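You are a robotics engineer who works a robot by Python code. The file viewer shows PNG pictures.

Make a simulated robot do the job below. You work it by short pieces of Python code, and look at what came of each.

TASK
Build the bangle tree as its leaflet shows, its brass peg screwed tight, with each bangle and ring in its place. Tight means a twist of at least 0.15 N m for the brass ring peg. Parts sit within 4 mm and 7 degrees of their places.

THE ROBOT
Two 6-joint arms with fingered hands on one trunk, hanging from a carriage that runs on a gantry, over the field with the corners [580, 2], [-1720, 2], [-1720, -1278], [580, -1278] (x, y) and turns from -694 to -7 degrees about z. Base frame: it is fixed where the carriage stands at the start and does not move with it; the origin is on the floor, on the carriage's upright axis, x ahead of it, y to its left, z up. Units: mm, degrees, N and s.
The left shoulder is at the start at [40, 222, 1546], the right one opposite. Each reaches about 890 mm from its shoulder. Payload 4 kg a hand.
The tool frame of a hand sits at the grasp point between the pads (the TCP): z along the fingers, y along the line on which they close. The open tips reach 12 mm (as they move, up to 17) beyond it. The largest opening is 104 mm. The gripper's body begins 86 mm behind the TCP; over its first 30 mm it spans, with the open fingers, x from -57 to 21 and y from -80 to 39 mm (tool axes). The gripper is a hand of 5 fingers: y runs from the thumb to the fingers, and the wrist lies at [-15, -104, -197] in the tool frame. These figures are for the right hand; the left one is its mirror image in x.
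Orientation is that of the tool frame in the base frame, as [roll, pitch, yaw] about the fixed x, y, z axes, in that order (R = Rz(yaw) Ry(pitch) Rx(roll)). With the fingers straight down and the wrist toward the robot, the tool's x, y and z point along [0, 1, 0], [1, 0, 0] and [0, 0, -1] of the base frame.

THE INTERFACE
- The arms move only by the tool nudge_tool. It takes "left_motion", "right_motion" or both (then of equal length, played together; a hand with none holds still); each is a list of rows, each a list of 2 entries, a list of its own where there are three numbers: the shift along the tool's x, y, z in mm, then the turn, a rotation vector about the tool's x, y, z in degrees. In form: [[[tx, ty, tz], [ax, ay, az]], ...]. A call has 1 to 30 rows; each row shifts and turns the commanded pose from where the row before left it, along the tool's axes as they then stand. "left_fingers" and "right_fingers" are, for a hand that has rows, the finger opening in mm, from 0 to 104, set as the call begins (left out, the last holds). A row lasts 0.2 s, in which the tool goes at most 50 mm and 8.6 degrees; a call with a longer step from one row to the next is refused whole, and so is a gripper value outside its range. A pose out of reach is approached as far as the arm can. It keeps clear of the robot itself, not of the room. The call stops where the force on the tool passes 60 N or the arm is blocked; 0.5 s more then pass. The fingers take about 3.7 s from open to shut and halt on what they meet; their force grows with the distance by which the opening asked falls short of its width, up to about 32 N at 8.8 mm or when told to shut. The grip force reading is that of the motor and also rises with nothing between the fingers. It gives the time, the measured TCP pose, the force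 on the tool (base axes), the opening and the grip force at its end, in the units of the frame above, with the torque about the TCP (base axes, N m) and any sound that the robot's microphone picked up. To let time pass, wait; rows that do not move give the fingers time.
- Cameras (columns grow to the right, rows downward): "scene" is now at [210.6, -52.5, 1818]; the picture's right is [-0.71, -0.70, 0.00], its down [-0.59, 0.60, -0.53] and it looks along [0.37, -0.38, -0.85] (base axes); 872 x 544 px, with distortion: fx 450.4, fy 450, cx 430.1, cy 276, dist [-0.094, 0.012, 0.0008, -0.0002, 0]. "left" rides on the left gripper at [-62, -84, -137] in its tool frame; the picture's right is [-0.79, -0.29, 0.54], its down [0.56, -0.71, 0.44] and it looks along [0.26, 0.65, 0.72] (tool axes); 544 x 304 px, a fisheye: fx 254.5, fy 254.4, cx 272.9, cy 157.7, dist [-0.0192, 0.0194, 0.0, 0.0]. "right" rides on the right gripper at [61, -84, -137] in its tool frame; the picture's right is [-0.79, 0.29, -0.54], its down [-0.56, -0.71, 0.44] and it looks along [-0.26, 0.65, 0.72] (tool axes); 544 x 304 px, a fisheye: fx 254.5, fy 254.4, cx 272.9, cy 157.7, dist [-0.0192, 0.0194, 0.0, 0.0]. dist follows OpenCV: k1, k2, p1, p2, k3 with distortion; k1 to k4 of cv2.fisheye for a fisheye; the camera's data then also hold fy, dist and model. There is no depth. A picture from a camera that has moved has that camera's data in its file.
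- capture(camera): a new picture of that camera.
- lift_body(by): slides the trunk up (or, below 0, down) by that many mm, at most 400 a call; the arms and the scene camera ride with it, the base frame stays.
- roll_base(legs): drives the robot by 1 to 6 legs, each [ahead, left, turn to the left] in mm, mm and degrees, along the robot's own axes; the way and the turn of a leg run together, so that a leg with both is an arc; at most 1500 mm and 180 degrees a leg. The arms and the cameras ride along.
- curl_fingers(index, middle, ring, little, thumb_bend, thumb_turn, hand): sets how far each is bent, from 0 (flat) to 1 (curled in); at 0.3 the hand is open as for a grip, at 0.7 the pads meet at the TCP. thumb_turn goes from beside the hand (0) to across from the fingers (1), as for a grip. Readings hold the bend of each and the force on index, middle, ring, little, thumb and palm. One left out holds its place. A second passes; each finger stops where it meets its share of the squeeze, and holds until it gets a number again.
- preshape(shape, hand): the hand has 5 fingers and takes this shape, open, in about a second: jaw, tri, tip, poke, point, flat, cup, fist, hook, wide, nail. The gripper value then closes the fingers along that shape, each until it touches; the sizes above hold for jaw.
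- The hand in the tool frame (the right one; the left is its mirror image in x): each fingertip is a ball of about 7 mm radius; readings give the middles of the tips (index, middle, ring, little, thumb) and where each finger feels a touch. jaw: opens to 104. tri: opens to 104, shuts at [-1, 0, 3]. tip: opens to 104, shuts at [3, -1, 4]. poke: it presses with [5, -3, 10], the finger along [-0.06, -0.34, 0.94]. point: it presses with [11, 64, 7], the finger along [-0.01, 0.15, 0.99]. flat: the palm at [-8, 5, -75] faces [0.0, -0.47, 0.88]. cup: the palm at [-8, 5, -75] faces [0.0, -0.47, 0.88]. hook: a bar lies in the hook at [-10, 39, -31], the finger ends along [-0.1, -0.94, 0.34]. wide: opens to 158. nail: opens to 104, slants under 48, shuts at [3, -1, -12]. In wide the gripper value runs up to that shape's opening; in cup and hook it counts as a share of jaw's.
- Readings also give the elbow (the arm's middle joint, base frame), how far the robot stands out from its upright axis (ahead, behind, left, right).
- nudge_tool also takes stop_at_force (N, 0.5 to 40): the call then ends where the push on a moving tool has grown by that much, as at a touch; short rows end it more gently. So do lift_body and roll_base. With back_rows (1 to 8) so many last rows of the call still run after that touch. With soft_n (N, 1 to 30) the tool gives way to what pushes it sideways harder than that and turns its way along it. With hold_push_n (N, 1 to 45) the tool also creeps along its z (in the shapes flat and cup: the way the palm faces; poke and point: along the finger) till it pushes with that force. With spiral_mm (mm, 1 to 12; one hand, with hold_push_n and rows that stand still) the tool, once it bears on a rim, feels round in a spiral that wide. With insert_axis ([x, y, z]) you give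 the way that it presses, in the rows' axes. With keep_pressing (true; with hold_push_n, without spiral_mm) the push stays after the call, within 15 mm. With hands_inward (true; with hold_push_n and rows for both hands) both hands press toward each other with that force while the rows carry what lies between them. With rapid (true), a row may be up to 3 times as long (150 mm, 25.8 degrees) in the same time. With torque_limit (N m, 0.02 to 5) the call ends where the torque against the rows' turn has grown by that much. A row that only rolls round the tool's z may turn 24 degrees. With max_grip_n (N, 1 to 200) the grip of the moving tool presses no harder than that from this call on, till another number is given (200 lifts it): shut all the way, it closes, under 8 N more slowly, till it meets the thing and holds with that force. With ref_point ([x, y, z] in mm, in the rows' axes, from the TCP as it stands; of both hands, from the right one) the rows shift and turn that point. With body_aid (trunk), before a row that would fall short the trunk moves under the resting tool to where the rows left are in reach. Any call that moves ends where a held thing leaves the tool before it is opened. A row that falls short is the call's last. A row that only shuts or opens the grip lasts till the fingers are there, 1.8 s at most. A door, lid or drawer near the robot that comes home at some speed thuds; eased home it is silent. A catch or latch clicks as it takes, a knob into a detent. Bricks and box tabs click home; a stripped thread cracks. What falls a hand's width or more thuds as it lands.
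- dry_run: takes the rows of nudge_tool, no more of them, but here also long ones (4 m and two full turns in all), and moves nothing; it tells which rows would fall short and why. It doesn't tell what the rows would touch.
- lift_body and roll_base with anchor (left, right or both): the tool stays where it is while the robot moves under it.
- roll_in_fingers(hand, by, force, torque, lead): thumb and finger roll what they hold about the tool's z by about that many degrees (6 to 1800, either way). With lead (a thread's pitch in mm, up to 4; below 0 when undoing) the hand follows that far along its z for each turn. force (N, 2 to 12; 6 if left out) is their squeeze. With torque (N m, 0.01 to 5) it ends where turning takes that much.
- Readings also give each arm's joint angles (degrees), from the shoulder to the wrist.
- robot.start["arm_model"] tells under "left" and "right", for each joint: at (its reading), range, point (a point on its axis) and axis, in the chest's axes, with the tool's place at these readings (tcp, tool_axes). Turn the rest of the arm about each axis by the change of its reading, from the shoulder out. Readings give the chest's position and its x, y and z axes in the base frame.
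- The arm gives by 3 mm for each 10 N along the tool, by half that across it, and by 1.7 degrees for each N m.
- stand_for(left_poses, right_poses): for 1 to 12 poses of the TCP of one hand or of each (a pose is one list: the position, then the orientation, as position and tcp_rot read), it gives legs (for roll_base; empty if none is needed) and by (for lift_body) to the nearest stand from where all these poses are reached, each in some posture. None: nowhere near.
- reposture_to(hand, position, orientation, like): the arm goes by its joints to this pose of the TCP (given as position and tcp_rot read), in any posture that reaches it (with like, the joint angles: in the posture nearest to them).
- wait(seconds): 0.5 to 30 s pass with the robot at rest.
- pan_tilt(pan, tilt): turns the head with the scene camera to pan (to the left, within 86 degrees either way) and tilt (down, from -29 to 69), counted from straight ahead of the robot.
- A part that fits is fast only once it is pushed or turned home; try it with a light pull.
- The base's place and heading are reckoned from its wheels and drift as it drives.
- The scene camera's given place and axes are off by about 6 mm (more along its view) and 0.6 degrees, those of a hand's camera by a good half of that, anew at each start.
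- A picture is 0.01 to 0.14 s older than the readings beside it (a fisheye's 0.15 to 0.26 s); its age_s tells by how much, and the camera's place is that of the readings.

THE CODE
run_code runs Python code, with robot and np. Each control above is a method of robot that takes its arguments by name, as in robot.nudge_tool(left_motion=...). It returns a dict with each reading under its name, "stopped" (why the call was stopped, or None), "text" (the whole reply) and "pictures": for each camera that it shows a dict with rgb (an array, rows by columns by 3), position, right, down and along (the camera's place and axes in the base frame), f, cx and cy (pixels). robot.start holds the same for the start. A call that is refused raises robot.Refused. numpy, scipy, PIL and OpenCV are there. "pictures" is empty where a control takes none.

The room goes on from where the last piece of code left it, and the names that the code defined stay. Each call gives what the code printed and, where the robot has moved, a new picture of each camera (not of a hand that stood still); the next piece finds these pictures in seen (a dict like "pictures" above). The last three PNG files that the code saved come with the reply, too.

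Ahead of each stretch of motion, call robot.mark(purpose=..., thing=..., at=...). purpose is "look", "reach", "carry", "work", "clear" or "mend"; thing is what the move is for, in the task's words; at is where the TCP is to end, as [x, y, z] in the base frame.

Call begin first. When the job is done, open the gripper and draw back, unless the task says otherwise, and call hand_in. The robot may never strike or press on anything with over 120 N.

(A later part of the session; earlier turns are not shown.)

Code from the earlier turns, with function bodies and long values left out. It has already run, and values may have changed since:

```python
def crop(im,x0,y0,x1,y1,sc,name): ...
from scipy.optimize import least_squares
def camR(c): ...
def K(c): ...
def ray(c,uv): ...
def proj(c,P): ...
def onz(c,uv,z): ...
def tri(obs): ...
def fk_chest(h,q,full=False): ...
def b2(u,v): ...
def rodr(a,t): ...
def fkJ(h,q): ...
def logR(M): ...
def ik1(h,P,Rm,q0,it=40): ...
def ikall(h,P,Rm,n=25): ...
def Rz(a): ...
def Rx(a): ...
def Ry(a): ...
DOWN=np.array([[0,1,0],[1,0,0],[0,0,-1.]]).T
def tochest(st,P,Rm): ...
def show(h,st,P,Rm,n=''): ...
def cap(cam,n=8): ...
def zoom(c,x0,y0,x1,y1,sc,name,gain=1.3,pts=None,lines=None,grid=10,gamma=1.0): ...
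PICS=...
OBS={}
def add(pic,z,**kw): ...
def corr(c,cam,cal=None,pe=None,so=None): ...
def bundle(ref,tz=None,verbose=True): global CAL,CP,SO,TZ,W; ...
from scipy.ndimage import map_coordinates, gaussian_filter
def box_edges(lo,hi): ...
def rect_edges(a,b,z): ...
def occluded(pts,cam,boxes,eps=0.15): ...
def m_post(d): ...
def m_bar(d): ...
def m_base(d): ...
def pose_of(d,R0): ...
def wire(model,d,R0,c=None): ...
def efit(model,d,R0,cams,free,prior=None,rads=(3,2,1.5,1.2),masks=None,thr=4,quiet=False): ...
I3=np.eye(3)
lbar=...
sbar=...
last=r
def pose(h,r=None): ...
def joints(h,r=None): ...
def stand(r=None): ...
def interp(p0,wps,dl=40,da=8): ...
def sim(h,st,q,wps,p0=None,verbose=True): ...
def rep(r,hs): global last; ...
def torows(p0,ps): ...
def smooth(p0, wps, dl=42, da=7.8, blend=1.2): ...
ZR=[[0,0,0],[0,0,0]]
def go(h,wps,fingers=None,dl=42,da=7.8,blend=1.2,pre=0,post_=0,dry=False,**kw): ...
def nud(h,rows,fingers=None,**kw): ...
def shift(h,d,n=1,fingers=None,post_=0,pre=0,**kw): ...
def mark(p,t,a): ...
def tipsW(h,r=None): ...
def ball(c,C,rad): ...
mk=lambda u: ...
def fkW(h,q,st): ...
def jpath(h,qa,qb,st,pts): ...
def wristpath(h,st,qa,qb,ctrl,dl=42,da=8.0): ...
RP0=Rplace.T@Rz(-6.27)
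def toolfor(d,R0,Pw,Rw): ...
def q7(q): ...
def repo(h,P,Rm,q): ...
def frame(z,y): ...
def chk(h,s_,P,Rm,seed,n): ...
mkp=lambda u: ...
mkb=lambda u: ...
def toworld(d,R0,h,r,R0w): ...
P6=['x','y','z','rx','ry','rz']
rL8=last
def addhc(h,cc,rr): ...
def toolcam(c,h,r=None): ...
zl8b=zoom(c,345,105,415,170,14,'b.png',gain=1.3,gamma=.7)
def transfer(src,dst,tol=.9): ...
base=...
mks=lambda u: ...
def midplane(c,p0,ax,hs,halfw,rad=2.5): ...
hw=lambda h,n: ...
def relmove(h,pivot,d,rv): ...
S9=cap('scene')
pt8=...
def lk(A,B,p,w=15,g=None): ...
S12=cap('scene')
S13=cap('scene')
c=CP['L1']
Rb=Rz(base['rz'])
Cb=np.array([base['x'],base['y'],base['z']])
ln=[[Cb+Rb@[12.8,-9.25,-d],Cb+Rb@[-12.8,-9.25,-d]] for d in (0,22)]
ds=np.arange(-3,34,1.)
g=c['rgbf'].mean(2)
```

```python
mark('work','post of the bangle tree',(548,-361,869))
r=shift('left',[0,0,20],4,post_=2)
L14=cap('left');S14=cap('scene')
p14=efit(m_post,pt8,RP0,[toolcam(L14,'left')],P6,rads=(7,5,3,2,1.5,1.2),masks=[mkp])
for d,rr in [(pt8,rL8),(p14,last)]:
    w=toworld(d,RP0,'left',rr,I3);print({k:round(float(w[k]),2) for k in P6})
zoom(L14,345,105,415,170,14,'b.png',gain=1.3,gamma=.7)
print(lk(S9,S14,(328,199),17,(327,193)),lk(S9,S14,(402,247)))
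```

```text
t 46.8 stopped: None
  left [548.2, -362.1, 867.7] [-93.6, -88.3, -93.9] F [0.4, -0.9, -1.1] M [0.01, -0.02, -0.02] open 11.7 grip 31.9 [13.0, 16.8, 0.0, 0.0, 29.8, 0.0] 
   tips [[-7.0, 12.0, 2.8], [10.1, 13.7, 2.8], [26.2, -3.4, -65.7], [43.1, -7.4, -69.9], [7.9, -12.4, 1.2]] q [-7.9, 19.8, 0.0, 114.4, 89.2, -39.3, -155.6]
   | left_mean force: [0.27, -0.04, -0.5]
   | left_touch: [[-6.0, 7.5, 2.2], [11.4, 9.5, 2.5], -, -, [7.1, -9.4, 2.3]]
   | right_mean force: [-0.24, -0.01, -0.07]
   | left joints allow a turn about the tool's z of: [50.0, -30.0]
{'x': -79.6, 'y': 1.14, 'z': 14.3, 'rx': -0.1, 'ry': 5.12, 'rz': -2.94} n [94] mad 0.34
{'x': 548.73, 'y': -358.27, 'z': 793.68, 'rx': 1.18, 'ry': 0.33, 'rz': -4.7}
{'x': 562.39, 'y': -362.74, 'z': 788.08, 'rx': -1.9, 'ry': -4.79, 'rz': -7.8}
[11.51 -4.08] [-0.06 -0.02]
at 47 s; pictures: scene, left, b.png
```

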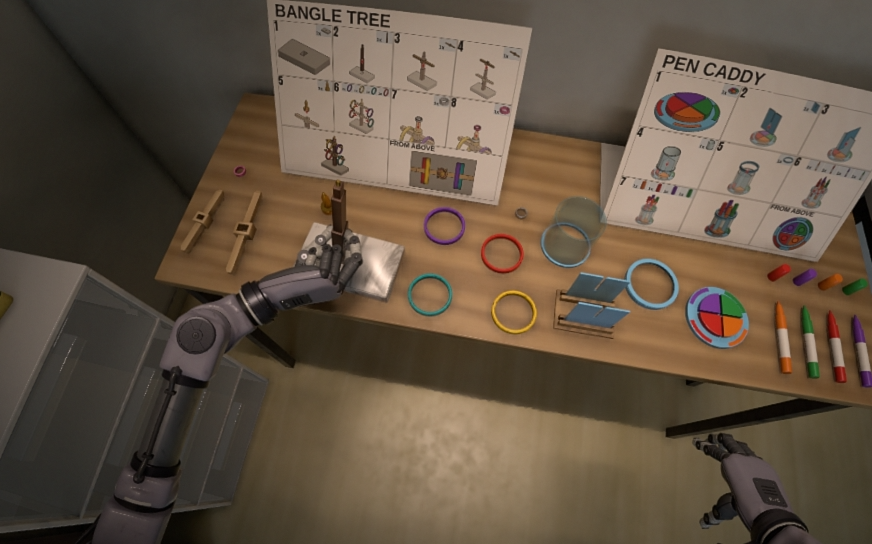

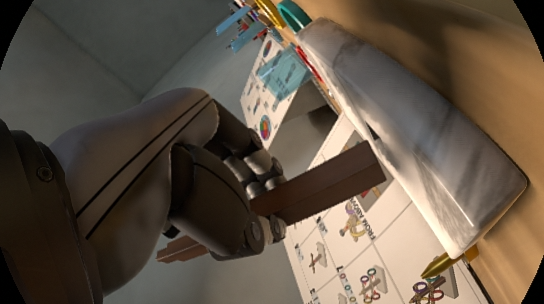

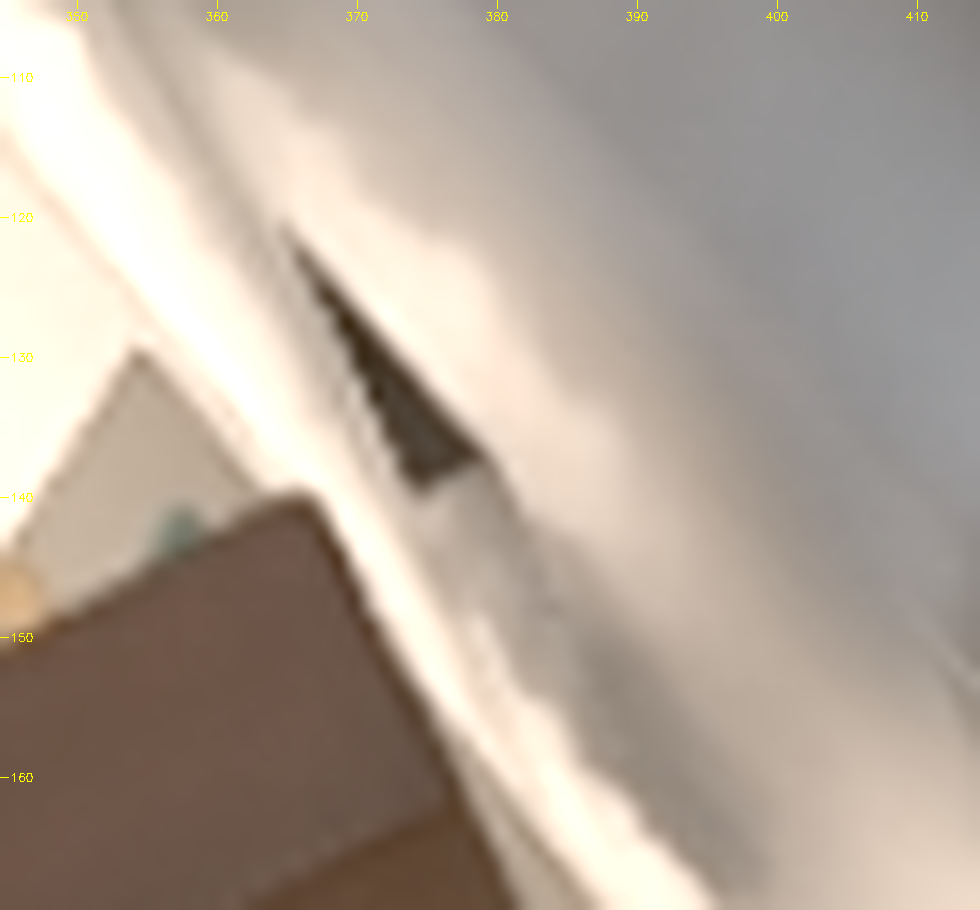

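```python
def refine(c,cam,obs,pr=(1.5,.25),quiet=False):
    names=list(obs);P=np.array([W[n] for n in names]);U=np.array([obs[n] for n in names])
    f=lambda x:np.r_[(proj(corr(c,cam,pe=x),P)-U).ravel()/.35,x[:3]/pr[0],x[3:]/pr[1]]
    o=least_squares(f,np.zeros(6),loss='soft_l1')
    if not quiet:print('pose fix',o.x,'n',len(names),'rms %.2f'%(np.sqrt((o.fun[:-6]**2).mean())*.35))
    return corr(c,cam,pe=o.x)
def track(c,cam,src):
    PICS['tmp']=(c,cam,2);transfer(src,'tmp');obs={n:uv for (p,n),uv in OBS.items() if p=='tmp'}
    for n in obs: del OBS[('tmp',n)]
    del PICS['tmp'];return obs
cS=refine(S14,'scene',track(S14,'scene','S8'))
ob=track(L14,'left','L8');ob.update(hNR=np.array(zl8b(278,216)),hFR=np.array(zl8b(413,500)));print(list(ob))
cL=refine(L14,'left',ob)
mkp2=lambda u:((u[:,0]>300)|((u[:,1]>244)&(u[:,0]<195)))
pw=dict(pt8,x=549,y=-348.5,z=792,rx=10,ry=1,rz=-6)
pw=efit(m_post,pw,I3,[cL,cS],P6,rads=(6,5,4,3,2,1.5,1.2,1),masks=[mkp2,lambda u:u[:,1]<227])
def axis_fit(pw,cS,cL,hS,hL):
    p0,Rw=pose_of(pw,I3);ax=Rw[:,2]
    hw=lambda h,n:(abs(n@Rw[:,0])*pw['a1' if h<100 else 'a2' if h<190 else 'a3']+abs(n@Rw[:,1])*pw['b1' if h<100 else 'b2' if h<190 else 'b3'])/2
    nS,oS=midplane(cS,p0,ax,hS,hw);nL,oL=midplane(cL,p0,ax,hL,hw)
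    from scipy.stats import theilslopes
    fS=theilslopes(oS[:,1],oS[:,0])[:2];fL=theilslopes(oL[:,1],oL[:,0])[:2]
    return [p0+ax*h+np.linalg.solve([nS,nL,ax],[np.polyval(fS,h),np.polyval(fL,h),0]) for h in (0,200)]
A0,A1=axis_fit(pw,cS,cL,np.arange(116,178,2.),np.r_[np.arange(4,55,3.),np.arange(150,182,3.)]);print(A0,A1)
zoom(cL,140,100,420,290,5,'b.png',gain=1.3,gamma=.7,lines=wire(m_post,pw,I3,cL)+wire(m_base,base,I3))
zoom(cS,305,165,385,260,10,'a.png',gain=1.5,gamma=.8,lines=wire(m_post,pw,I3,cS))
```

```text
transferred 18
pose fix [-0.03  0.63  0.29 -0.08  0.07  0.05] n 18 rms 0.19
transferred 2
['gTL', 'bFL', 'hNR', 'hFR']
pose fix [-1.02  0.07 -0.56  0.13  0.03 -0.06] n 4 rms 0.19
{'x': 551.08, 'y': -348.82, 'z': 796.39, 'rx': 9.87, 'ry': -0.86, 'rz': -4.5} n [296, 86] mad 0.13
[ 550.24 -348.87  796.37] [ 547.19 -383.06  993.4 ]
at 47 s; pictures: b.png, a.png
```

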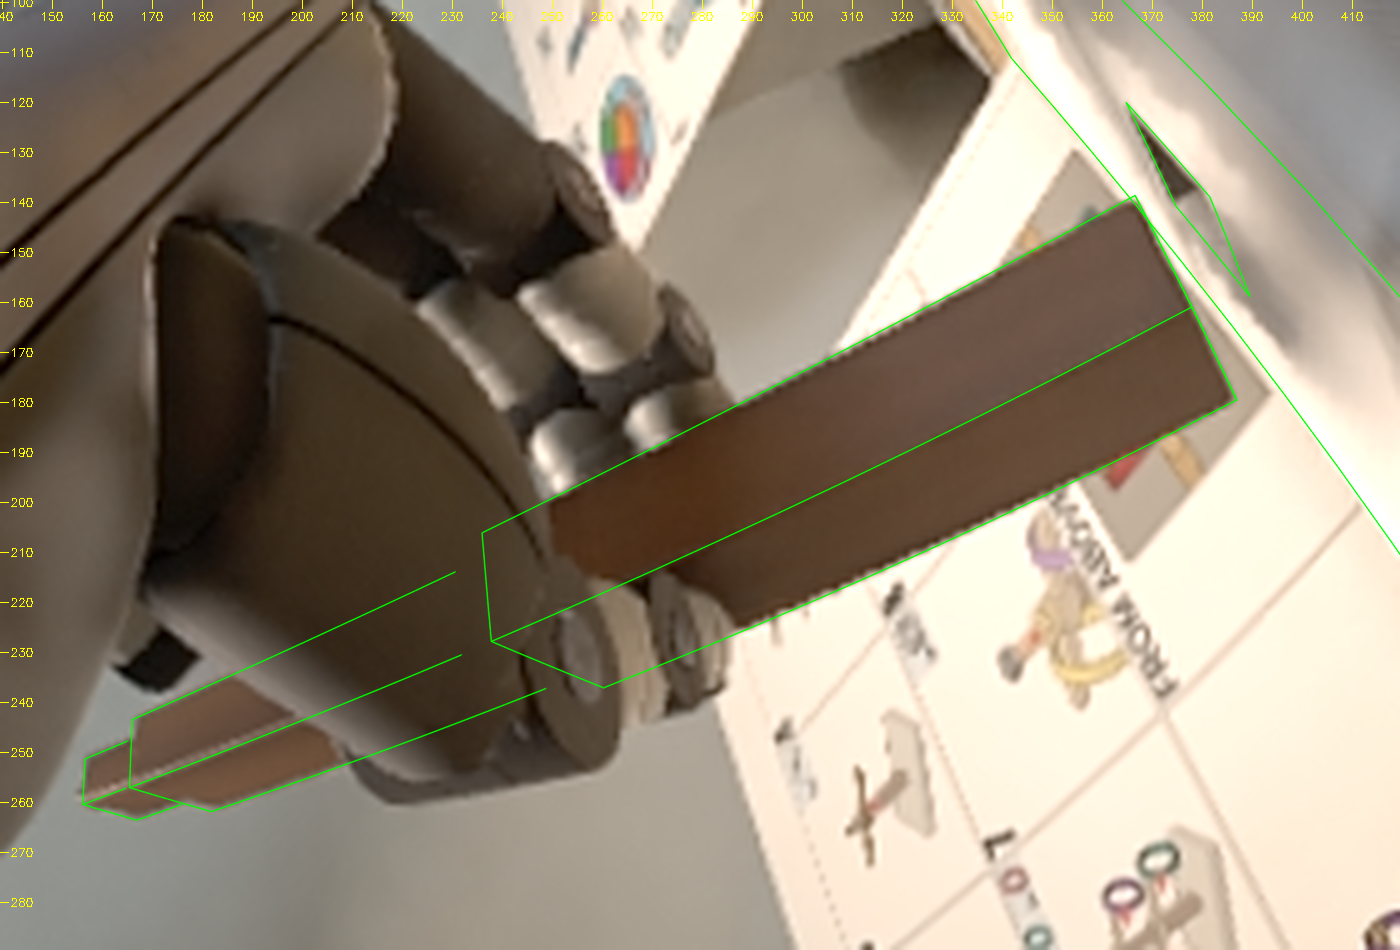

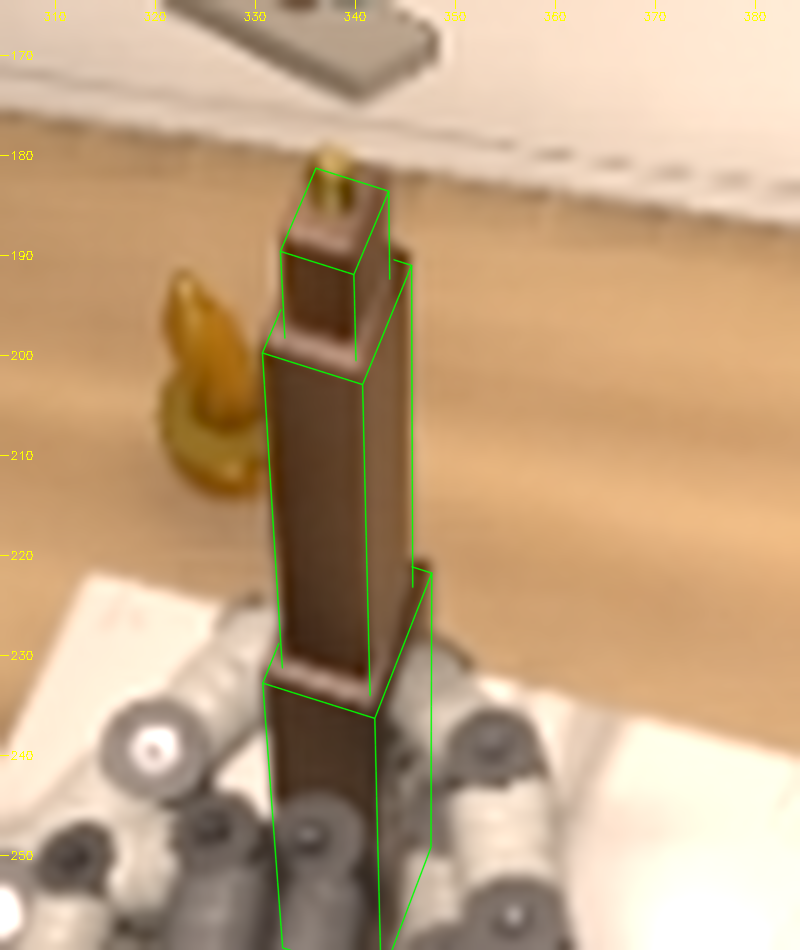

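```python
d=(A1-A0)/np.linalg.norm(A1-A0);rv=np.cross(d,[0,0,1]);rv=rv/np.linalg.norm(rv)*np.degrees(np.arccos(d[2]));print(rv)
T1=relmove('left',A0,np.array([549.9,-361.0,792])-A0,rv+[0,0,-1.3])
ok,q,mg=sim('left',stand(),joints('left'),[T1,(T1[0]-[0,0,35],T1[1])])
if ok:
    mark('work','post of the bangle tree',T1[0]-[0,0,26])
    ps=smooth(pose('left'),[T1],15,4)+[T1]+[(T1[0]-[0,0,2.5*i],T1[1]) for i in range(1,9)]
    nud('left',torows(pose('left'),ps)+[ZR]*2,stop_at_force=3.5)
    L15=cap('left');zoom(L15,335,115,415,195,12,'b.png',gain=1.3,gamma=.7)
```

```text
[-9.85  0.88  0.  ]
  q [  -7   23  109  108  -38 -163] err 0.000 dq 6 sv 0.20 margin 9 elbow [  50. -205.  895.] wrist [ 370. -227.  863.]
  q [  -6   21  102  113  -41 -172] err 0.003 dq 4 sv 0.21 margin 0 elbow [  55. -213.  892.] wrist [ 370. -227.  828.]
at 47 s; pictures: none, as the robot has not moved
```

```python
mark('work','post of the bangle tree',T1[0]-[0,0,26])
ps=smooth(pose('left'),[T1],15,4)+[T1]+[(T1[0]-[0,0,2.5*i],T1[1]) for i in range(1,9)]
nud('left',torows(pose('left'),ps)+[ZR]*2,stop_at_force=3.5);print(T1[0])
L15=cap('left');zoom(L15,335,115,415,195,12,'b.png',gain=1.3,gamma=.7)
```

```text
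t 50.0 stopped: None
  left [547.7, -361.1, 845.3] [88.0, -81.8, 83.5] F [-0.5, 1.7, 0.7] M [0.05, 0.01, 0.01] open 11.7 grip 32.4 [13.3, 16.0, 0.0, 0.0, 30.4, 0.0] 
   tips [[-7.0, 12.0, 2.8], [10.1, 13.7, 2.8], [26.2, -3.4, -65.7], [43.1, -7.4, -69.9], [6.0, -12.6, 1.8]] q [-6.6, 21.8, 0.0, 105.0, 111.1, -39.7, -168.2]
   | left_mean force: [0.03, 1.3, -0.28]
   | left_touch: [[-6.5, 7.8, 3.0], [10.4, 10.0, 3.3], -, -, [6.4, -9.1, 1.5]]
   | right_mean force: [-0.3, -0.12, 0.36]
   | left joints allow a turn about the tool's z of: [60.0, -10.0]
[ 548.81 -361.8   864.57]
at 50 s; pictures: scene, left, b.png
```

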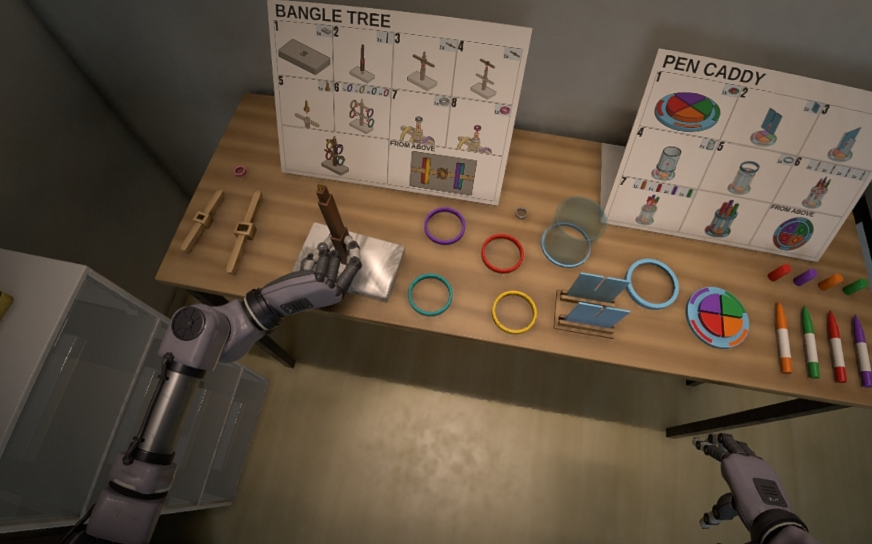

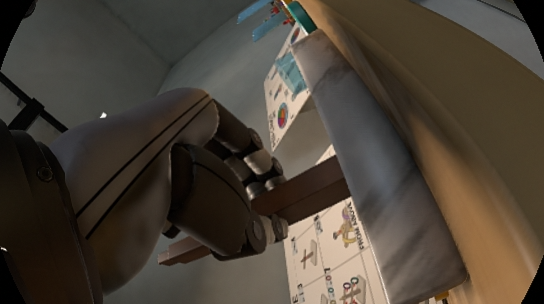

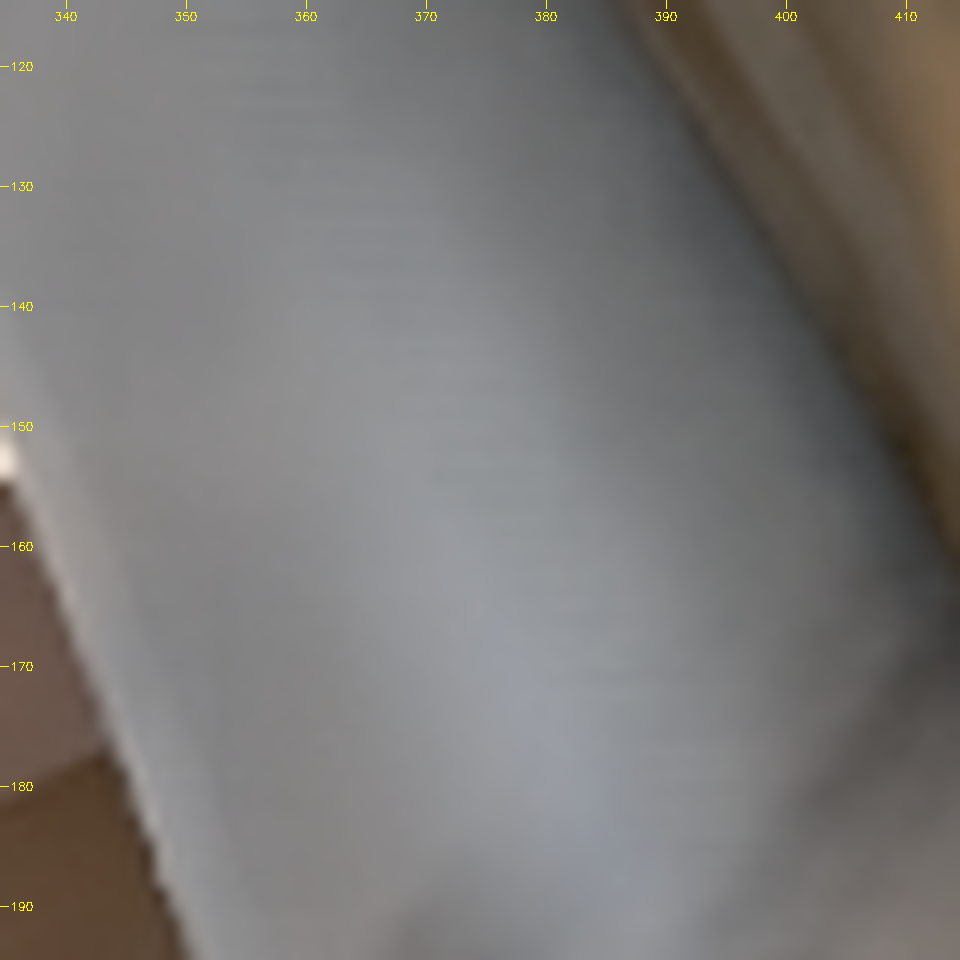

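```python
S15=cap('scene');print(lk(S9,S15,(328,199),17,(327,199)),lk(S9,S15,(402,247)))
r=shift('left',[0,0,-18],9,post_=2,stop_at_force=22)
S16=cap('scene');print(lk(S9,S16,(328,199),17,(330,202)),lk(S9,S16,(402,247)))
```

```text
[-1.32  0.05] [0.21 0.12]
t 52.4 stopped: stopped in row 10 (left hand): the force on the tool changed by as much as was asked; the commanded pose now lies on the row's line, as far along as the tool got
  left [549.5, -362.2, 836.0] [83.7, -81.5, 87.4] F [0.3, 1.0, -0.2] M [0.08, 0.01, 0.0] open 11.2 grip 32.1 [13.0, 16.0, 0.0, 0.0, 30.2, 0.0] 
   tips [[-7.0, 12.0, 2.8], [10.1, 13.7, 2.8], [26.2, -3.4, -65.7], [43.1, -7.4, -69.9], [8.1, -12.8, 1.2]] q [-6.2, 21.2, 0.0, 102.7, 113.6, -40.9, -171.9]
   | left_touch: [[-5.3, 8.2, 2.8], [11.2, 10.2, 2.7], -, -, [6.9, -8.0, 1.6]]
   | left joints allow a turn about the tool's z of: [60.0, 0.0]
   | stopped in row 10 (left hand): the force on the tool changed by as much as was asked; the commanded pose now lies on the row's line, as far along as the tool got
[3.12 4.26] [ 0.18 -0.05]
at 52 s; pictures: scene, left
```

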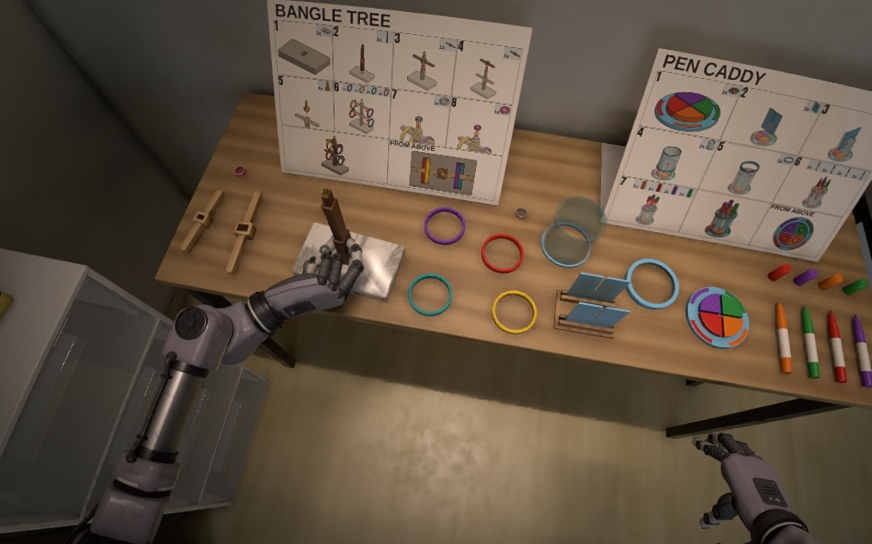

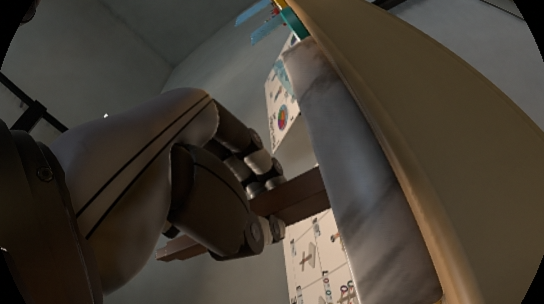

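```python
r=shift('left',[0,0,3],3,post_=2,stop_at_force=3)
S17=cap('scene');print(lk(S9,S17,(328,199),17,(330,202)),lk(S9,S17,(402,247)))
```

```text
t 53.6 stopped: None
  left [548.8, -361.9, 840.2] [83.8, -81.4, 87.3] F [0.6, -0.1, -0.9] M [0.0, 0.01, 0.04] open 11.4 grip 32.0 [13.0, 16.5, 0.0, 0.0, 29.6, 0.0] 
   tips [[-7.0, 12.0, 2.8], [10.1, 13.7, 2.8], [26.2, -3.4, -65.7], [43.1, -7.4, -69.9], [8.9, -13.4, 0.7]] q [-6.3, 21.4, 0.0, 103.4, 113.2, -40.6, -171.2]
   | left_mean force: [-0.24, 0.25, -1.02]
   | left_touch: [[-6.0, 7.6, 3.6], [10.9, 10.4, 3.5], -, -, [8.0, -7.9, 0.8]]
   | right_mean force: [-0.24, -0.22, -0.04]
   | left joints allow a turn about the tool's z of: [60.0, 0.0]
[3.61 3.32] [-0.06 -0.03]
at 54 s; pictures: scene, left
```

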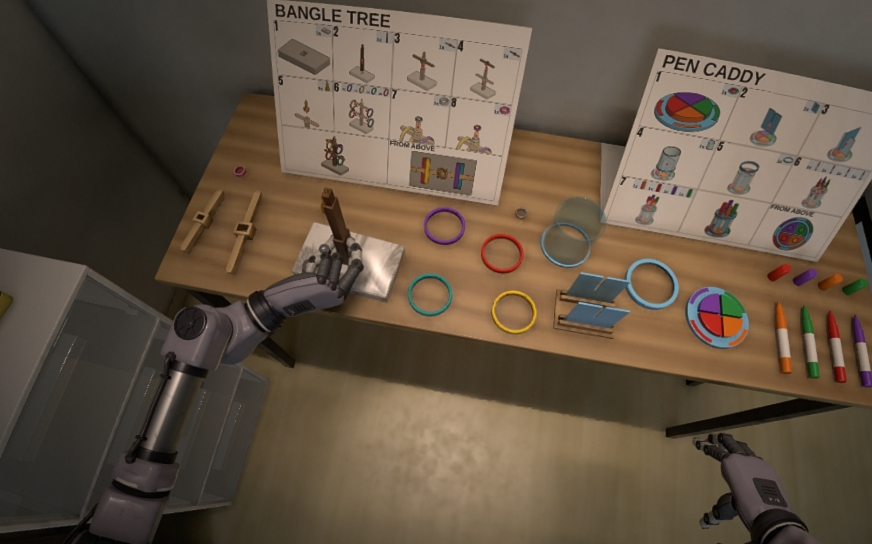

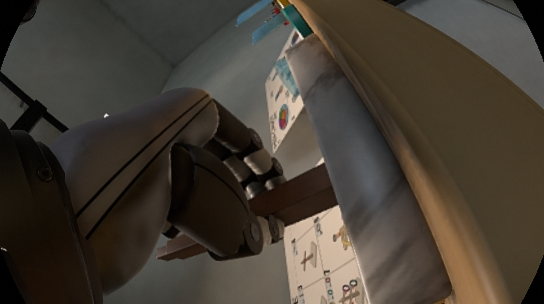

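```python
def handpts(h,op,shape='tri'):
    y=op/2+7;S=[]
    for x in ([-8,10] if shape=='tri' else [-6] if shape in('tip','nail') else [-10,10,30,52]):
        dz=-18 if x>50 else 0
        S+=[(x,y,3.5+dz,7.5),(x,y+12*max(0,1-op/130),-7+dz,9),(x,.45*y+30,-33,11)]
    for x in (-11,10,30,47):S+=[(x,35,-68,13),(x,5,-90,15),(x,-30,-115,16)]
    for x in (27,44):S+=[(x,-5,-58,9),(x,12,-35,11)]
    S+=[(0,-y,2.5,7.5),(0,-y-7,-9,9),(0,-.5*y-26,-35,13),(0,-.2*y-32,-65,15),(0,-38,-90,17)]
    S+=[(-61,-86,-137,20),(-35,-80,-145,12),(15,-71,-153,43),(15,-104,-197,55)]
    S=np.array(S,float)
    if h=='right':S[:,0]*=-1
    return S
Rb=Rz(-6.1)
OB={'table':((685,-667,742.3),I3,(226,648,20)),'base':((550.6,-360.8,775.3),Rb,(50,85,13)),'post':((550.6,-360.8,880),Rb,(12,9,106)),
    'leaflet':((795,-388,896),Ry(30.3),(3,211,151)),'peg':((656,-291.5,788),I3,(13,13,26)),'cup':((655,-727,812),I3,(42,42,50)),'dividers':((533,-768,812),I3,(27,39,50)),
    'lbar':((577.5,-156,773),Rz(1.7),(82,15,11)),'sbar':((586,-69,773),Rz(-9.3),(66,12,11)),'shelf':((100,210,440),I3,(330,200,440))}
def clear(h,ps,op,shape='tri',skip=(),extra=None,lim=25):
    S=handpts(h,op,shape)
    if extra is not None:S=np.r_[S,np.array(extra,float)]
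    out={}
    for i,(P,Rm) in enumerate(ps):
        Q=S[:,:3]@Rm.T+P
        for n,(C,A,hf) in OB.items():
            if n in skip:continue
            d=np.abs((Q-C)@A)-hf;d=np.linalg.norm(np.maximum(d,0),axis=1)+np.minimum(d.max(1),0)-S[:,3]
            if d.min()<out.get(n,(lim,))[0]:out[n]=(round(float(d.min()),1),i,S[d.argmin(),:3].round().tolist())
    print('clearance',len(ps),'rows',out)
def follow(h,st,q,ps,every=3):
    em=0;sv=9;Q=[]
    for i,(P,Rm) in enumerate(ps):
        q,e=ik1(h,*tochest(st,P,Rm),q);em=max(em,e);sv=min(sv,np.linalg.svd(fkJ(h,q)[2])[1][-1]);Q.append(q)
    Q=np.array(Q);print('end',q.round(),'min',Q.min(0).round(),'max',Q.max(0).round(),'err %.3f sv %.2f maxstep %.0f'%(em,sv,np.abs(np.diff(Q,axis=0)).max() if len(Q)>1 else 0));return q,em<2e-3
cs=[CP['L1'],CP['S1'],CP['L0'],CP['S8'],CP['L4']]
lbar=efit(m_bar,dict(lbar,x=577.5,y=-156,z=762.5,z0=4.5,z1=16.5),I3,cs,['x','y','z','rz','a','b','h','ha','hb','w','z0','z1'],rads=(2,1.5,1.2,1),prior=dict(z0=.5))
sbar=efit(m_bar,dict(sbar,x=586,z=762.5),I3,cs,['x','y','z','rz','a','b','h','ha','hb','w','z0','z1'],rads=(2,1.5,1.2,1))
P,Rm=pose('left');P1=P+[-50,6,0]
Rl=Rz(lbar['rz'])@DOWN;Gl=np.array([lbar['x'],lbar['y'],776.5])+Rl@[38,0,0];print(Gl)
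Rs=Rz(sbar['rz'])@DOWN;Gs=np.array([sbar['x'],sbar['y'],776.5])+Rs@[32,0,0]
for dz in (60,90):
    st=stand();q,_=follow('left',st,joints('left'),smooth((P,Rm),[(P1,Rm)]))
    st2=(st[0],st[1],st[2]+dz,st[3]);print(st2)
    ps=smooth((P1+[0,0,dz],Rm),[((505,-250,880),Rz(-15)@Ry(-25)@DOWN),(Gl+[0,0,45],Rl)])
    q,_=follow('left',st2,q,ps);clear('left',ps,36)
    chk('left',st2,Gl,Rl,q,'Gl');chk('left',st2,Gs,Rs,q,'Gs')
    chk('left',st2,(554,-323,1015),Rb@DOWN,[0,0,100,0,-60,0],'place');chk('left',st2,(550,-361,1045),Rz(-15)@DOWN,[0,0,100,0,-60,0],'top')
```

```text
{'x': 578.2, 'y': -155.97, 'z': 761.2, 'rz': 91.61, 'a': 29.94, 'b': 24.28, 'h': 21.28, 'ha': 20.03, 'hb': 13.98, 'w': 12.17, 'z0': 5.15, 'z1': 16.86} n [295, 150, 122, 191, 313] mad 0.13
{'x': 586.03, 'y': -68.98, 'z': 761.8, 'rz': 80.63, 'a': 24.29, 'b': 19.58, 'h': 21.23, 'ha': 13.83, 'hb': 9.92, 'w': 12.23, 'z0': 4.56, 'z1': 16.51} n [207, 131, 99, 146, 141] mad 0.13
[ 540.21 -157.03  776.5 ]
end [ -15.   27.  110.  122.  -37. -172.] min [ -15.   23.  105.  115.  -40. -172.] max [  -8.   27.  110.  122.  -37. -172.] err 0.083 sv 0.21 maxstep 5
(19.0, -561.0, 1274.0, np.float64(0.18334586862300745))
end [ 24.   3.  74. -34. -96.  86.] min [ -20.    1.   74.  -36.  -96. -172.] max [ 24.  28. 122. 122. -20.  86.] err 0.028 sv 0.10 maxstep 20
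clearance 28 rows {'post': (23.3, 3, [10.0, 25.0, 4.0])}
   Gl [ 23.   3.  66. -34. -90.  91.]  det 1.72
   Gs [ 24.  14.  62. -24. -78.  79.]  det 1.54
   place [  28.   -6.  116.   -2. -107.   -6.]  det 0.88
   top [  32.  -11.  117.   -2. -113.  -14.]  det 0.84
end [ -15.   27.  110.  122.  -37. -172.] min [ -15.   23.  105.  115.  -40. -172.] max [  -8.   27.  110.  122.  -37. -172.] err 0.083 sv 0.21 maxstep 5
(19.0, -561.0, 1304.0, np.float64(0.18334586862300745))
end [ 23.   3.  69. -34. -92.  89.] min [ -20.    1.   69.  -37.  -92. -172.] max [ 23.  27. 120. 122. -20.  89.] err 0.032 sv 0.10 maxstep 19
clearance 28 rows {'post': (23.3, 3, [10.0, 25.0, 4.0])}
   Gl [ 23.   3.  60. -35. -85.  94.]  det 1.69
   Gs [ 25.  13.  56. -25. -73.  82.]  det 1.47
   place [  24.   -5.  115.   -2. -102.   -7.]  det 0.92
   top [  28.  -11.  116.   -2. -108.  -14.]  det 0.88
at 54 s; pictures: none, as the robot has not moved
```

```python
P,Rm=pose('left');P1=P+[-55,6,8];R1_=Ry(14)@Rm
ps=smooth((P-[0,0,3.5],Rm),[(P1,R1_)],dl=22)
q,ok=follow('left',stand(),joints('left'),ps);clear('left',ps,40)
mark('carry','post of the bangle tree',P-[0,0,3.5])
r=shift('left',[0,0,-3.5],1)
mark('clear','post of the bangle tree',P1)
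r=nud('left',[ZR],fingers=40)
if ok:
    r=go('left',[(P1,R1_)],dl=22)
    if not r['stopped']:
        mark('reach','long crossbar',Gl)
        rep(robot.lift_body(by=80),['left'])
S18=cap('scene')
```

```text
end [ -16.   26.  121.   92.  -36. -138.] min [ -16.   22.  106.   92.  -40. -167.] max [  -8.   26.  121.  111.  -36. -138.] err 0.000 sv 0.19 maxstep 12
clearance 4 rows {'table': (23.7, 0, [-61.0, -86.0, -137.0]), 'post': (8.8, 0, [0.0, -27.0, 2.0])}
t 54.3 stopped: None
  left [548.3, -363.3, 835.9] [83.8, -81.4, 87.3] F [-0.1, 1.1, -0.7] M [0.01, -0.04, 0.03] open 11.4 grip 31.9 [13.0, 16.5, 0.0, 0.0, 29.6, 0.0] 
   tips [[-7.0, 12.0, 2.8], [10.1, 13.7, 2.8], [26.2, -3.4, -65.7], [43.1, -7.4, -69.9], [8.9, -13.4, 0.7]] q [-6.2, 21.2, 0.0, 102.6, 113.8, -40.9, -172.2]
   | left_touch: [[-5.4, 8.2, 3.0], [10.3, 9.8, 3.2], -, -, [7.6, -7.8, 0.4]]
   | left joints allow a turn about the tool's z of: [60.0, 0.0]
t 55.8 stopped: None
  left [548.3, -363.3, 835.8] [83.8, -81.4, 87.3] F [-0.6, 0.9, 0.1] M [0.01, 0.04, -0.02] open 41.0 grip 0.0 [0.0, 0.0, 0.0, 0.0, 0.1, 0.0] 
   tips [[-7.8, 27.2, 4.3], [10.1, 27.1, 4.7], [25.9, -6.5, -55.7], [42.3, -10.1, -61.3], [0.4, -28.5, 2.6]] q [-6.2, 21.2, 0.0, 102.6, 113.8, -40.9, -172.2]
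   | left_mean force: [-0.06, -0.01, -0.21]
   | right_mean force: [0.2, -0.08, -0.2]
   | left joints allow a turn about the tool's z of: [60.0, 0.0]
t 57.1 stopped: None
  left [493.7, -355.7, 848.3] [141.1, -73.3, 31.2] F [-0.6, 0.9, 0.4] M [0.01, 0.04, 0.0] open 41.3 grip 0.1 [0.0, 0.1, 0.0, 0.0, 0.0, 0.0] 
   tips [[-7.8, 27.2, 4.3], [10.1, 27.1, 4.7], [25.9, -6.5, -55.7], [42.3, -10.1, -61.3], [0.4, -28.5, 2.6]] q [-16.6, 26.2, 0.0, 121.0, 91.4, -35.4, -137.6]
   | left joints allow a turn about the tool's z of: [70.0, -50.0]
t 58.6 stopped: None
  left [495.1, -356.4, 929.1] [141.1, -73.3, 31.2] F [-0.3, -0.9, 0.0] M [0.02, 0.0, 0.04] open 41.3 grip 0.1 [0.1, 0.0, 0.1, 0.1, 0.1, 0.1] 
   tips [[-7.8, 27.2, 4.3], [10.1, 27.1, 4.7], [25.9, -6.5, -55.7], [42.3, -10.1, -61.3], [0.4, -28.5, 2.6]] q [-16.4, 26.0, 0.0, 120.7, 91.7, -35.6, -138.0]
at 59 s; pictures: scene, right, left
```

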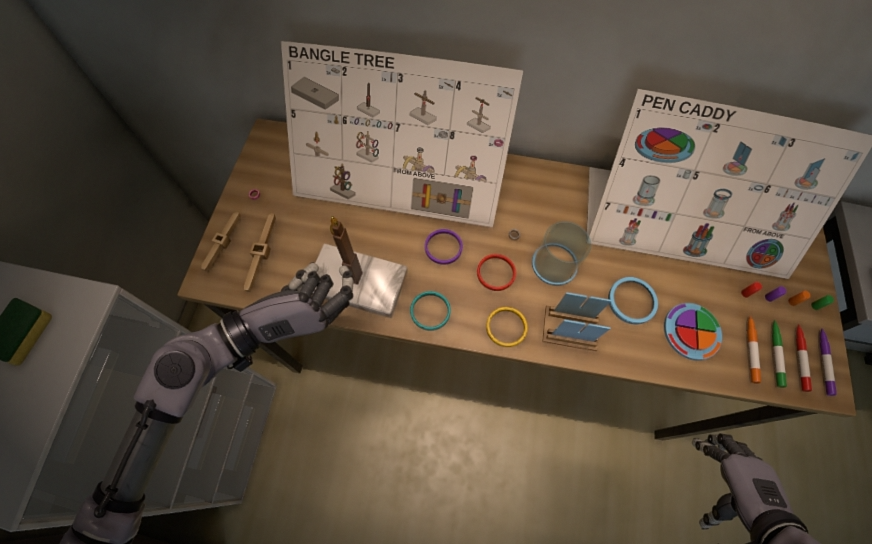

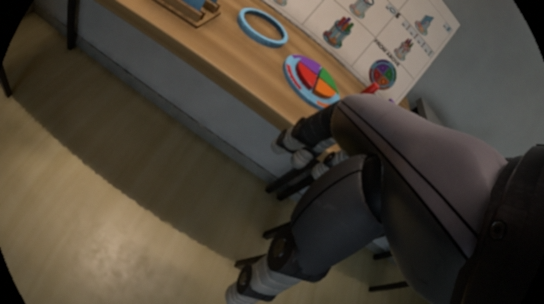

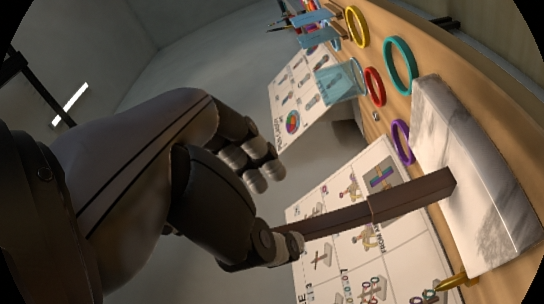

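```python
L18=cap('left');rL18=last
st=stand();Gl[2]=776
qa,_=ik1('left',*tochest(st,*pose('left')),joints('left'));qb,e=ik1('left',*tochest(st,Gl+[0,0,32],Rl),[23,3,60,-35,-85,94])
F,Q=wristpath('left',st,qa,qb,[(485,-290,915),(535,-165,860)],da=8.3);print(len(F),Q.min(0),Q.max(0))
q,ok=follow('left',st,joints('left'),F[1:]);clear('left',F,36)
rows=torows(pose('left'),F[1:])+[ZR]*2
dr=robot.dry_run(left_motion=rows[:30])['text'];print(dr)
if ok and len(rows)<=30 and dr.startswith('every'):
    mark('reach','long crossbar',Gl)
    nud('left',rows,fingers=30)
    L19=cap('left');S19=cap('scene');rL19=last;addhc('left',L19,last)
    c=corr(L19,'left');zoom(c,136,0,544,304,4,'a.png',gain=1.1,gamma=.9,grid=20,lines=wire(m_bar,lbar,I3,c)+wire(m_bar,sbar,I3,c))
```

```text
28 [ -16.27    2.87   68.28  -34.36  -91.27 -137.53] [ 23.01  30.18 123.85  91.23 -35.74  89.5 ]
end [ 23.   3.  68. -34. -91.  90.] min [ -15.    3.   68.  -34.  -91. -123.] max [ 23.  30. 124.  83. -39.  90.] err 0.000 sv 0.22 maxstep 14
clearance 28 rows {'lbar': (15.3, 27, [-8.0, 25.0, 4.0])}
every row is in reach
left fingertips at the last pose, as now bent (base frame): [[547.0, -128.0, 804.0], [529.0, -129.0, 804.0], [514.0, -163.0, 864.0], [498.0, -167.0, 870.0], [540.0, -184.0, 805.0]]
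t 64.6 stopped: None
  left [539.5, -155.6, 809.5] [-179.7, 0.1, -178.4] F [1.2, 0.1, -0.6] M [0.0, 0.03, 0.01] open 28.2 grip 0.1 [0.1, 0.0, 0.1, 0.1, 0.0, 0.0] 
   tips [[-6.9, 21.5, 4.2], [9.7, 21.9, 4.1], [25.9, -7.5, -55.2], [42.3, -10.1, -61.3], [0.2, -22.6, 2.4]] q [22.8, 3.0, 0.0, 68.7, -34.0, -91.4, 89.6]
   | left_mean force: [-0.26, -0.01, 0.47]
   | right_mean force: [-0.04, 0.01, 0.33]
   | left joints allow a turn about the tool's z of: [200.0, -70.0]
at 65 s; pictures: scene, left, a.png
```

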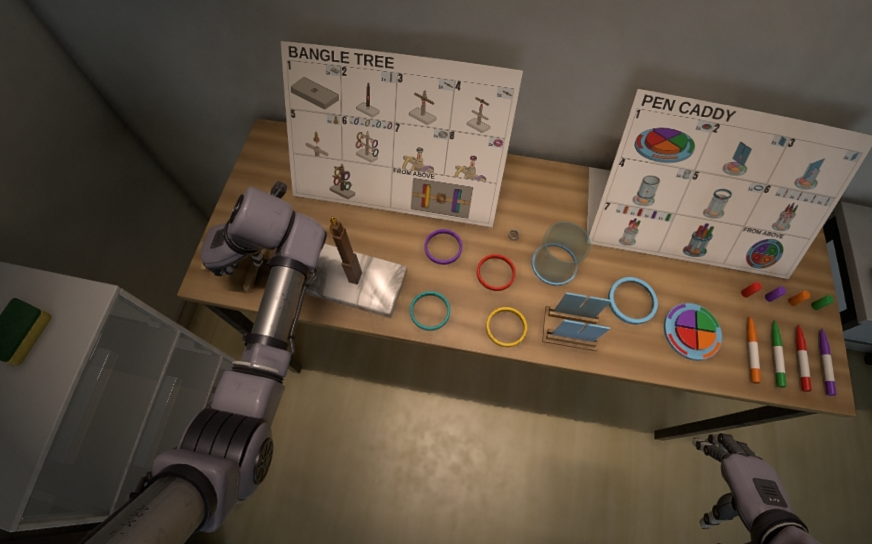

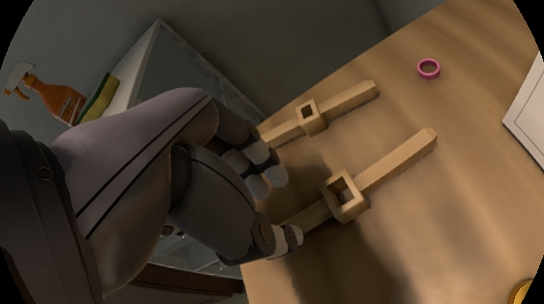

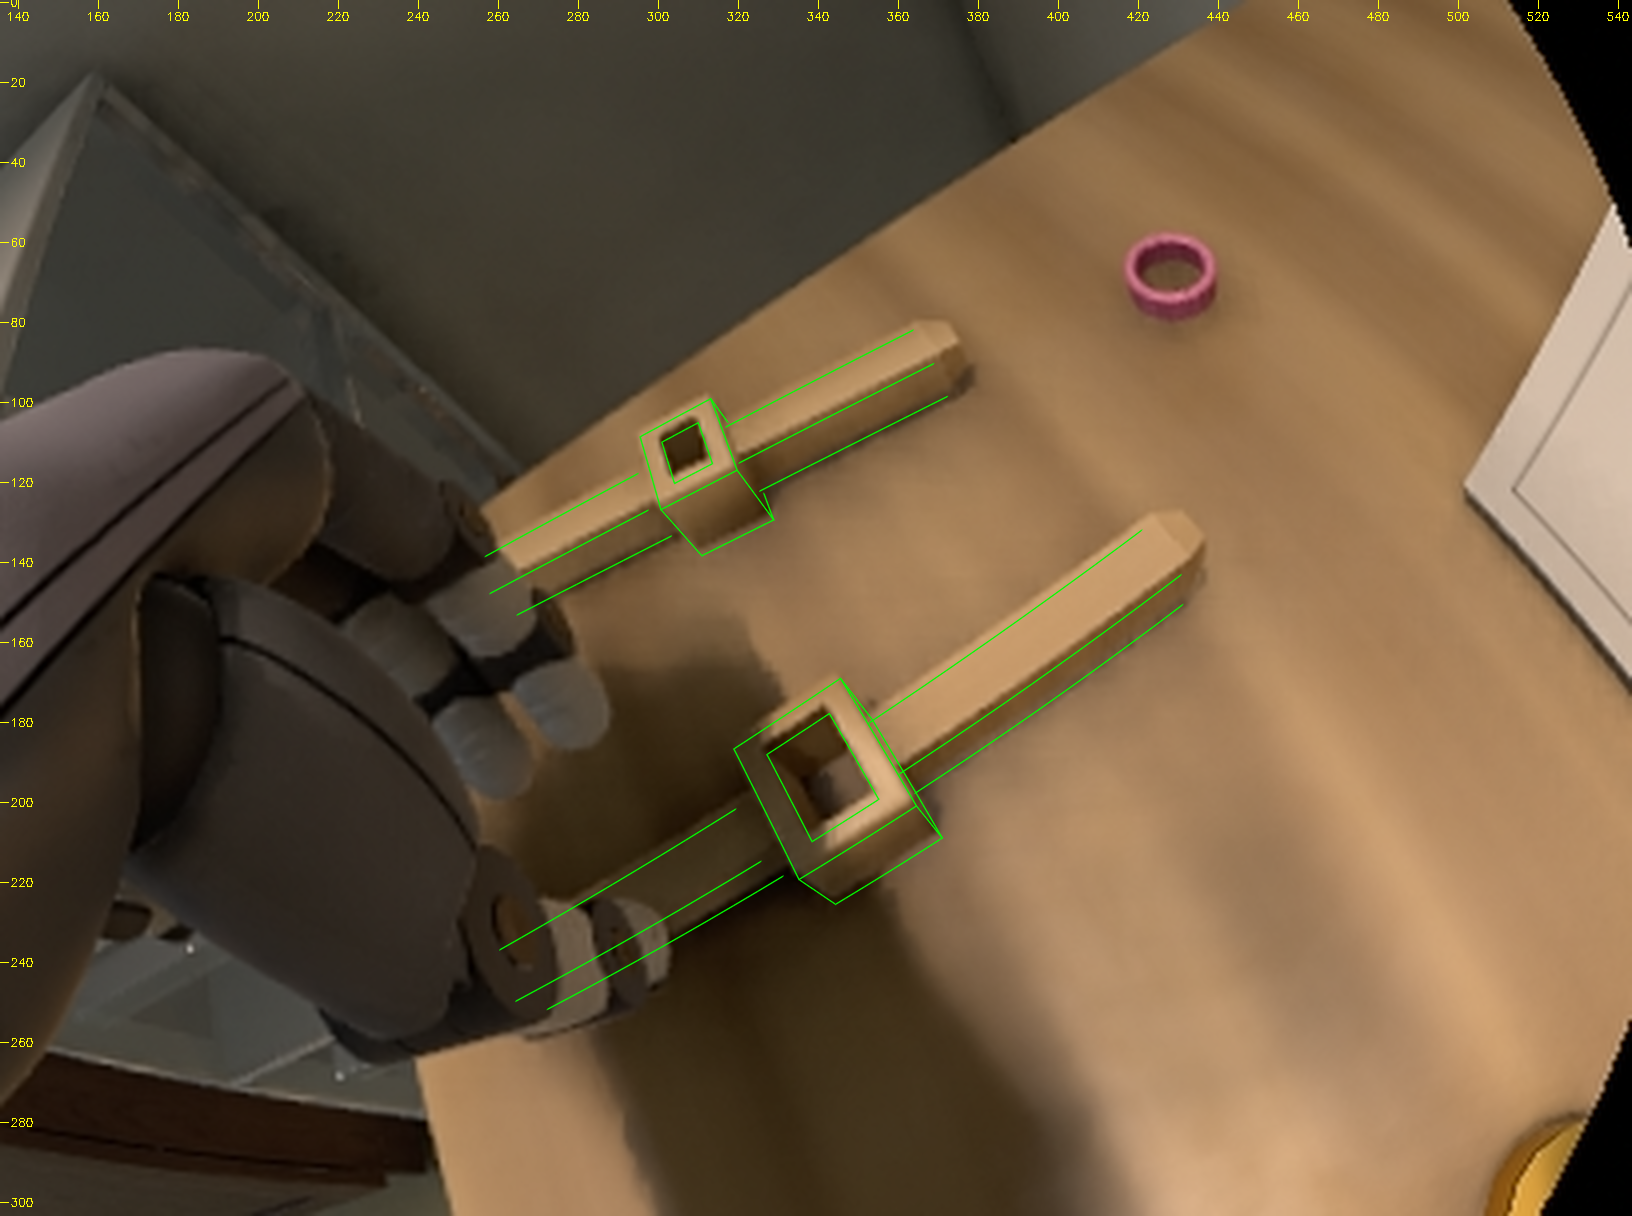

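```python
mark('reach','long crossbar',Gl)
r=go('left',[((540.2,-156.5,776.2),Rl)],dl=12,blend=.3,stop_at_force=5)
if abs(r['left_position'][2]-776)<3.5:
    nud('left',[ZR]*2,fingers=0,max_grip_n=16)
L20=cap('left');rL20=last;addhc('left',L20,last)
RB0=DOWN.T  # bar frame in the tool frame
tc=toolcam(L20,'left');mkh=lambda u:u[:,0]>300
lb=efit(m_bar,dict(lbar,x=-38,y=0,z=14.3,rx=0,ry=0,rz=0),RB0,[tc],P6,rads=(4,3,2,1.5,1.2),masks=[mkh])
zoom(tc,240,80,470,260,6,'a.png',gain=1.2,gamma=.8,lines=wire(m_bar,lb,RB0,tc))
```

```text
t 66.3 stopped: None
  left [540.5, -156.6, 774.5] [179.7, 0.0, -178.3] F [0.1, -0.8, -0.1] M [0.0, 0.0, 0.01] open 28.2 grip 0.1 [0.0, 0.0, 0.1, 0.0, 0.0, 0.1] 
   tips [[-6.9, 21.5, 4.2], [9.7, 21.9, 4.1], [25.9, -7.5, -55.2], [42.3, -10.1, -61.3], [0.2, -22.6, 2.4]] q [23.2, 2.6, 0.0, 61.6, -35.0, -86.0, 93.4]
   | left joints allow a turn about the tool's z of: [180.0, -50.0]
t 68.2 stopped: None
  left [540.5, -156.5, 774.8] [179.7, 0.1, -178.3] F [0.1, 0.6, -0.2] M [0.03, 0.04, -0.01] open 6.9 grip 16.1 [8.1, 7.2, 0.1, 0.0, 15.3, 0.0] 
   tips [[-5.7, 11.6, 4.0], [10.3, 10.8, 4.1], [25.5, -6.4, -62.7], [42.2, -9.2, -67.1], [0.0, -9.5, 2.9]] q [23.2, 2.6, 0.0, 61.7, -35.0, -86.0, 93.3]
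   | left_mean force: [-0.06, 0.06, 0.06]
   | left_touch: [[-7.0, 7.0, 4.5], [9.5, 7.3, 2.6], -, -, [0.2, -4.6, 3.6]]
   | right_mean force: [-0.26, -0.04, 0.06]
   | left joints allow a turn about the tool's z of: [180.0, -50.0]
{'x': -36.6, 'y': 0.75, 'z': 12.83, 'rx': 2.71, 'ry': -0.82, 'rz': -0.09} n [398] mad 0.16
at 68 s; pictures: scene, left, a.png
```

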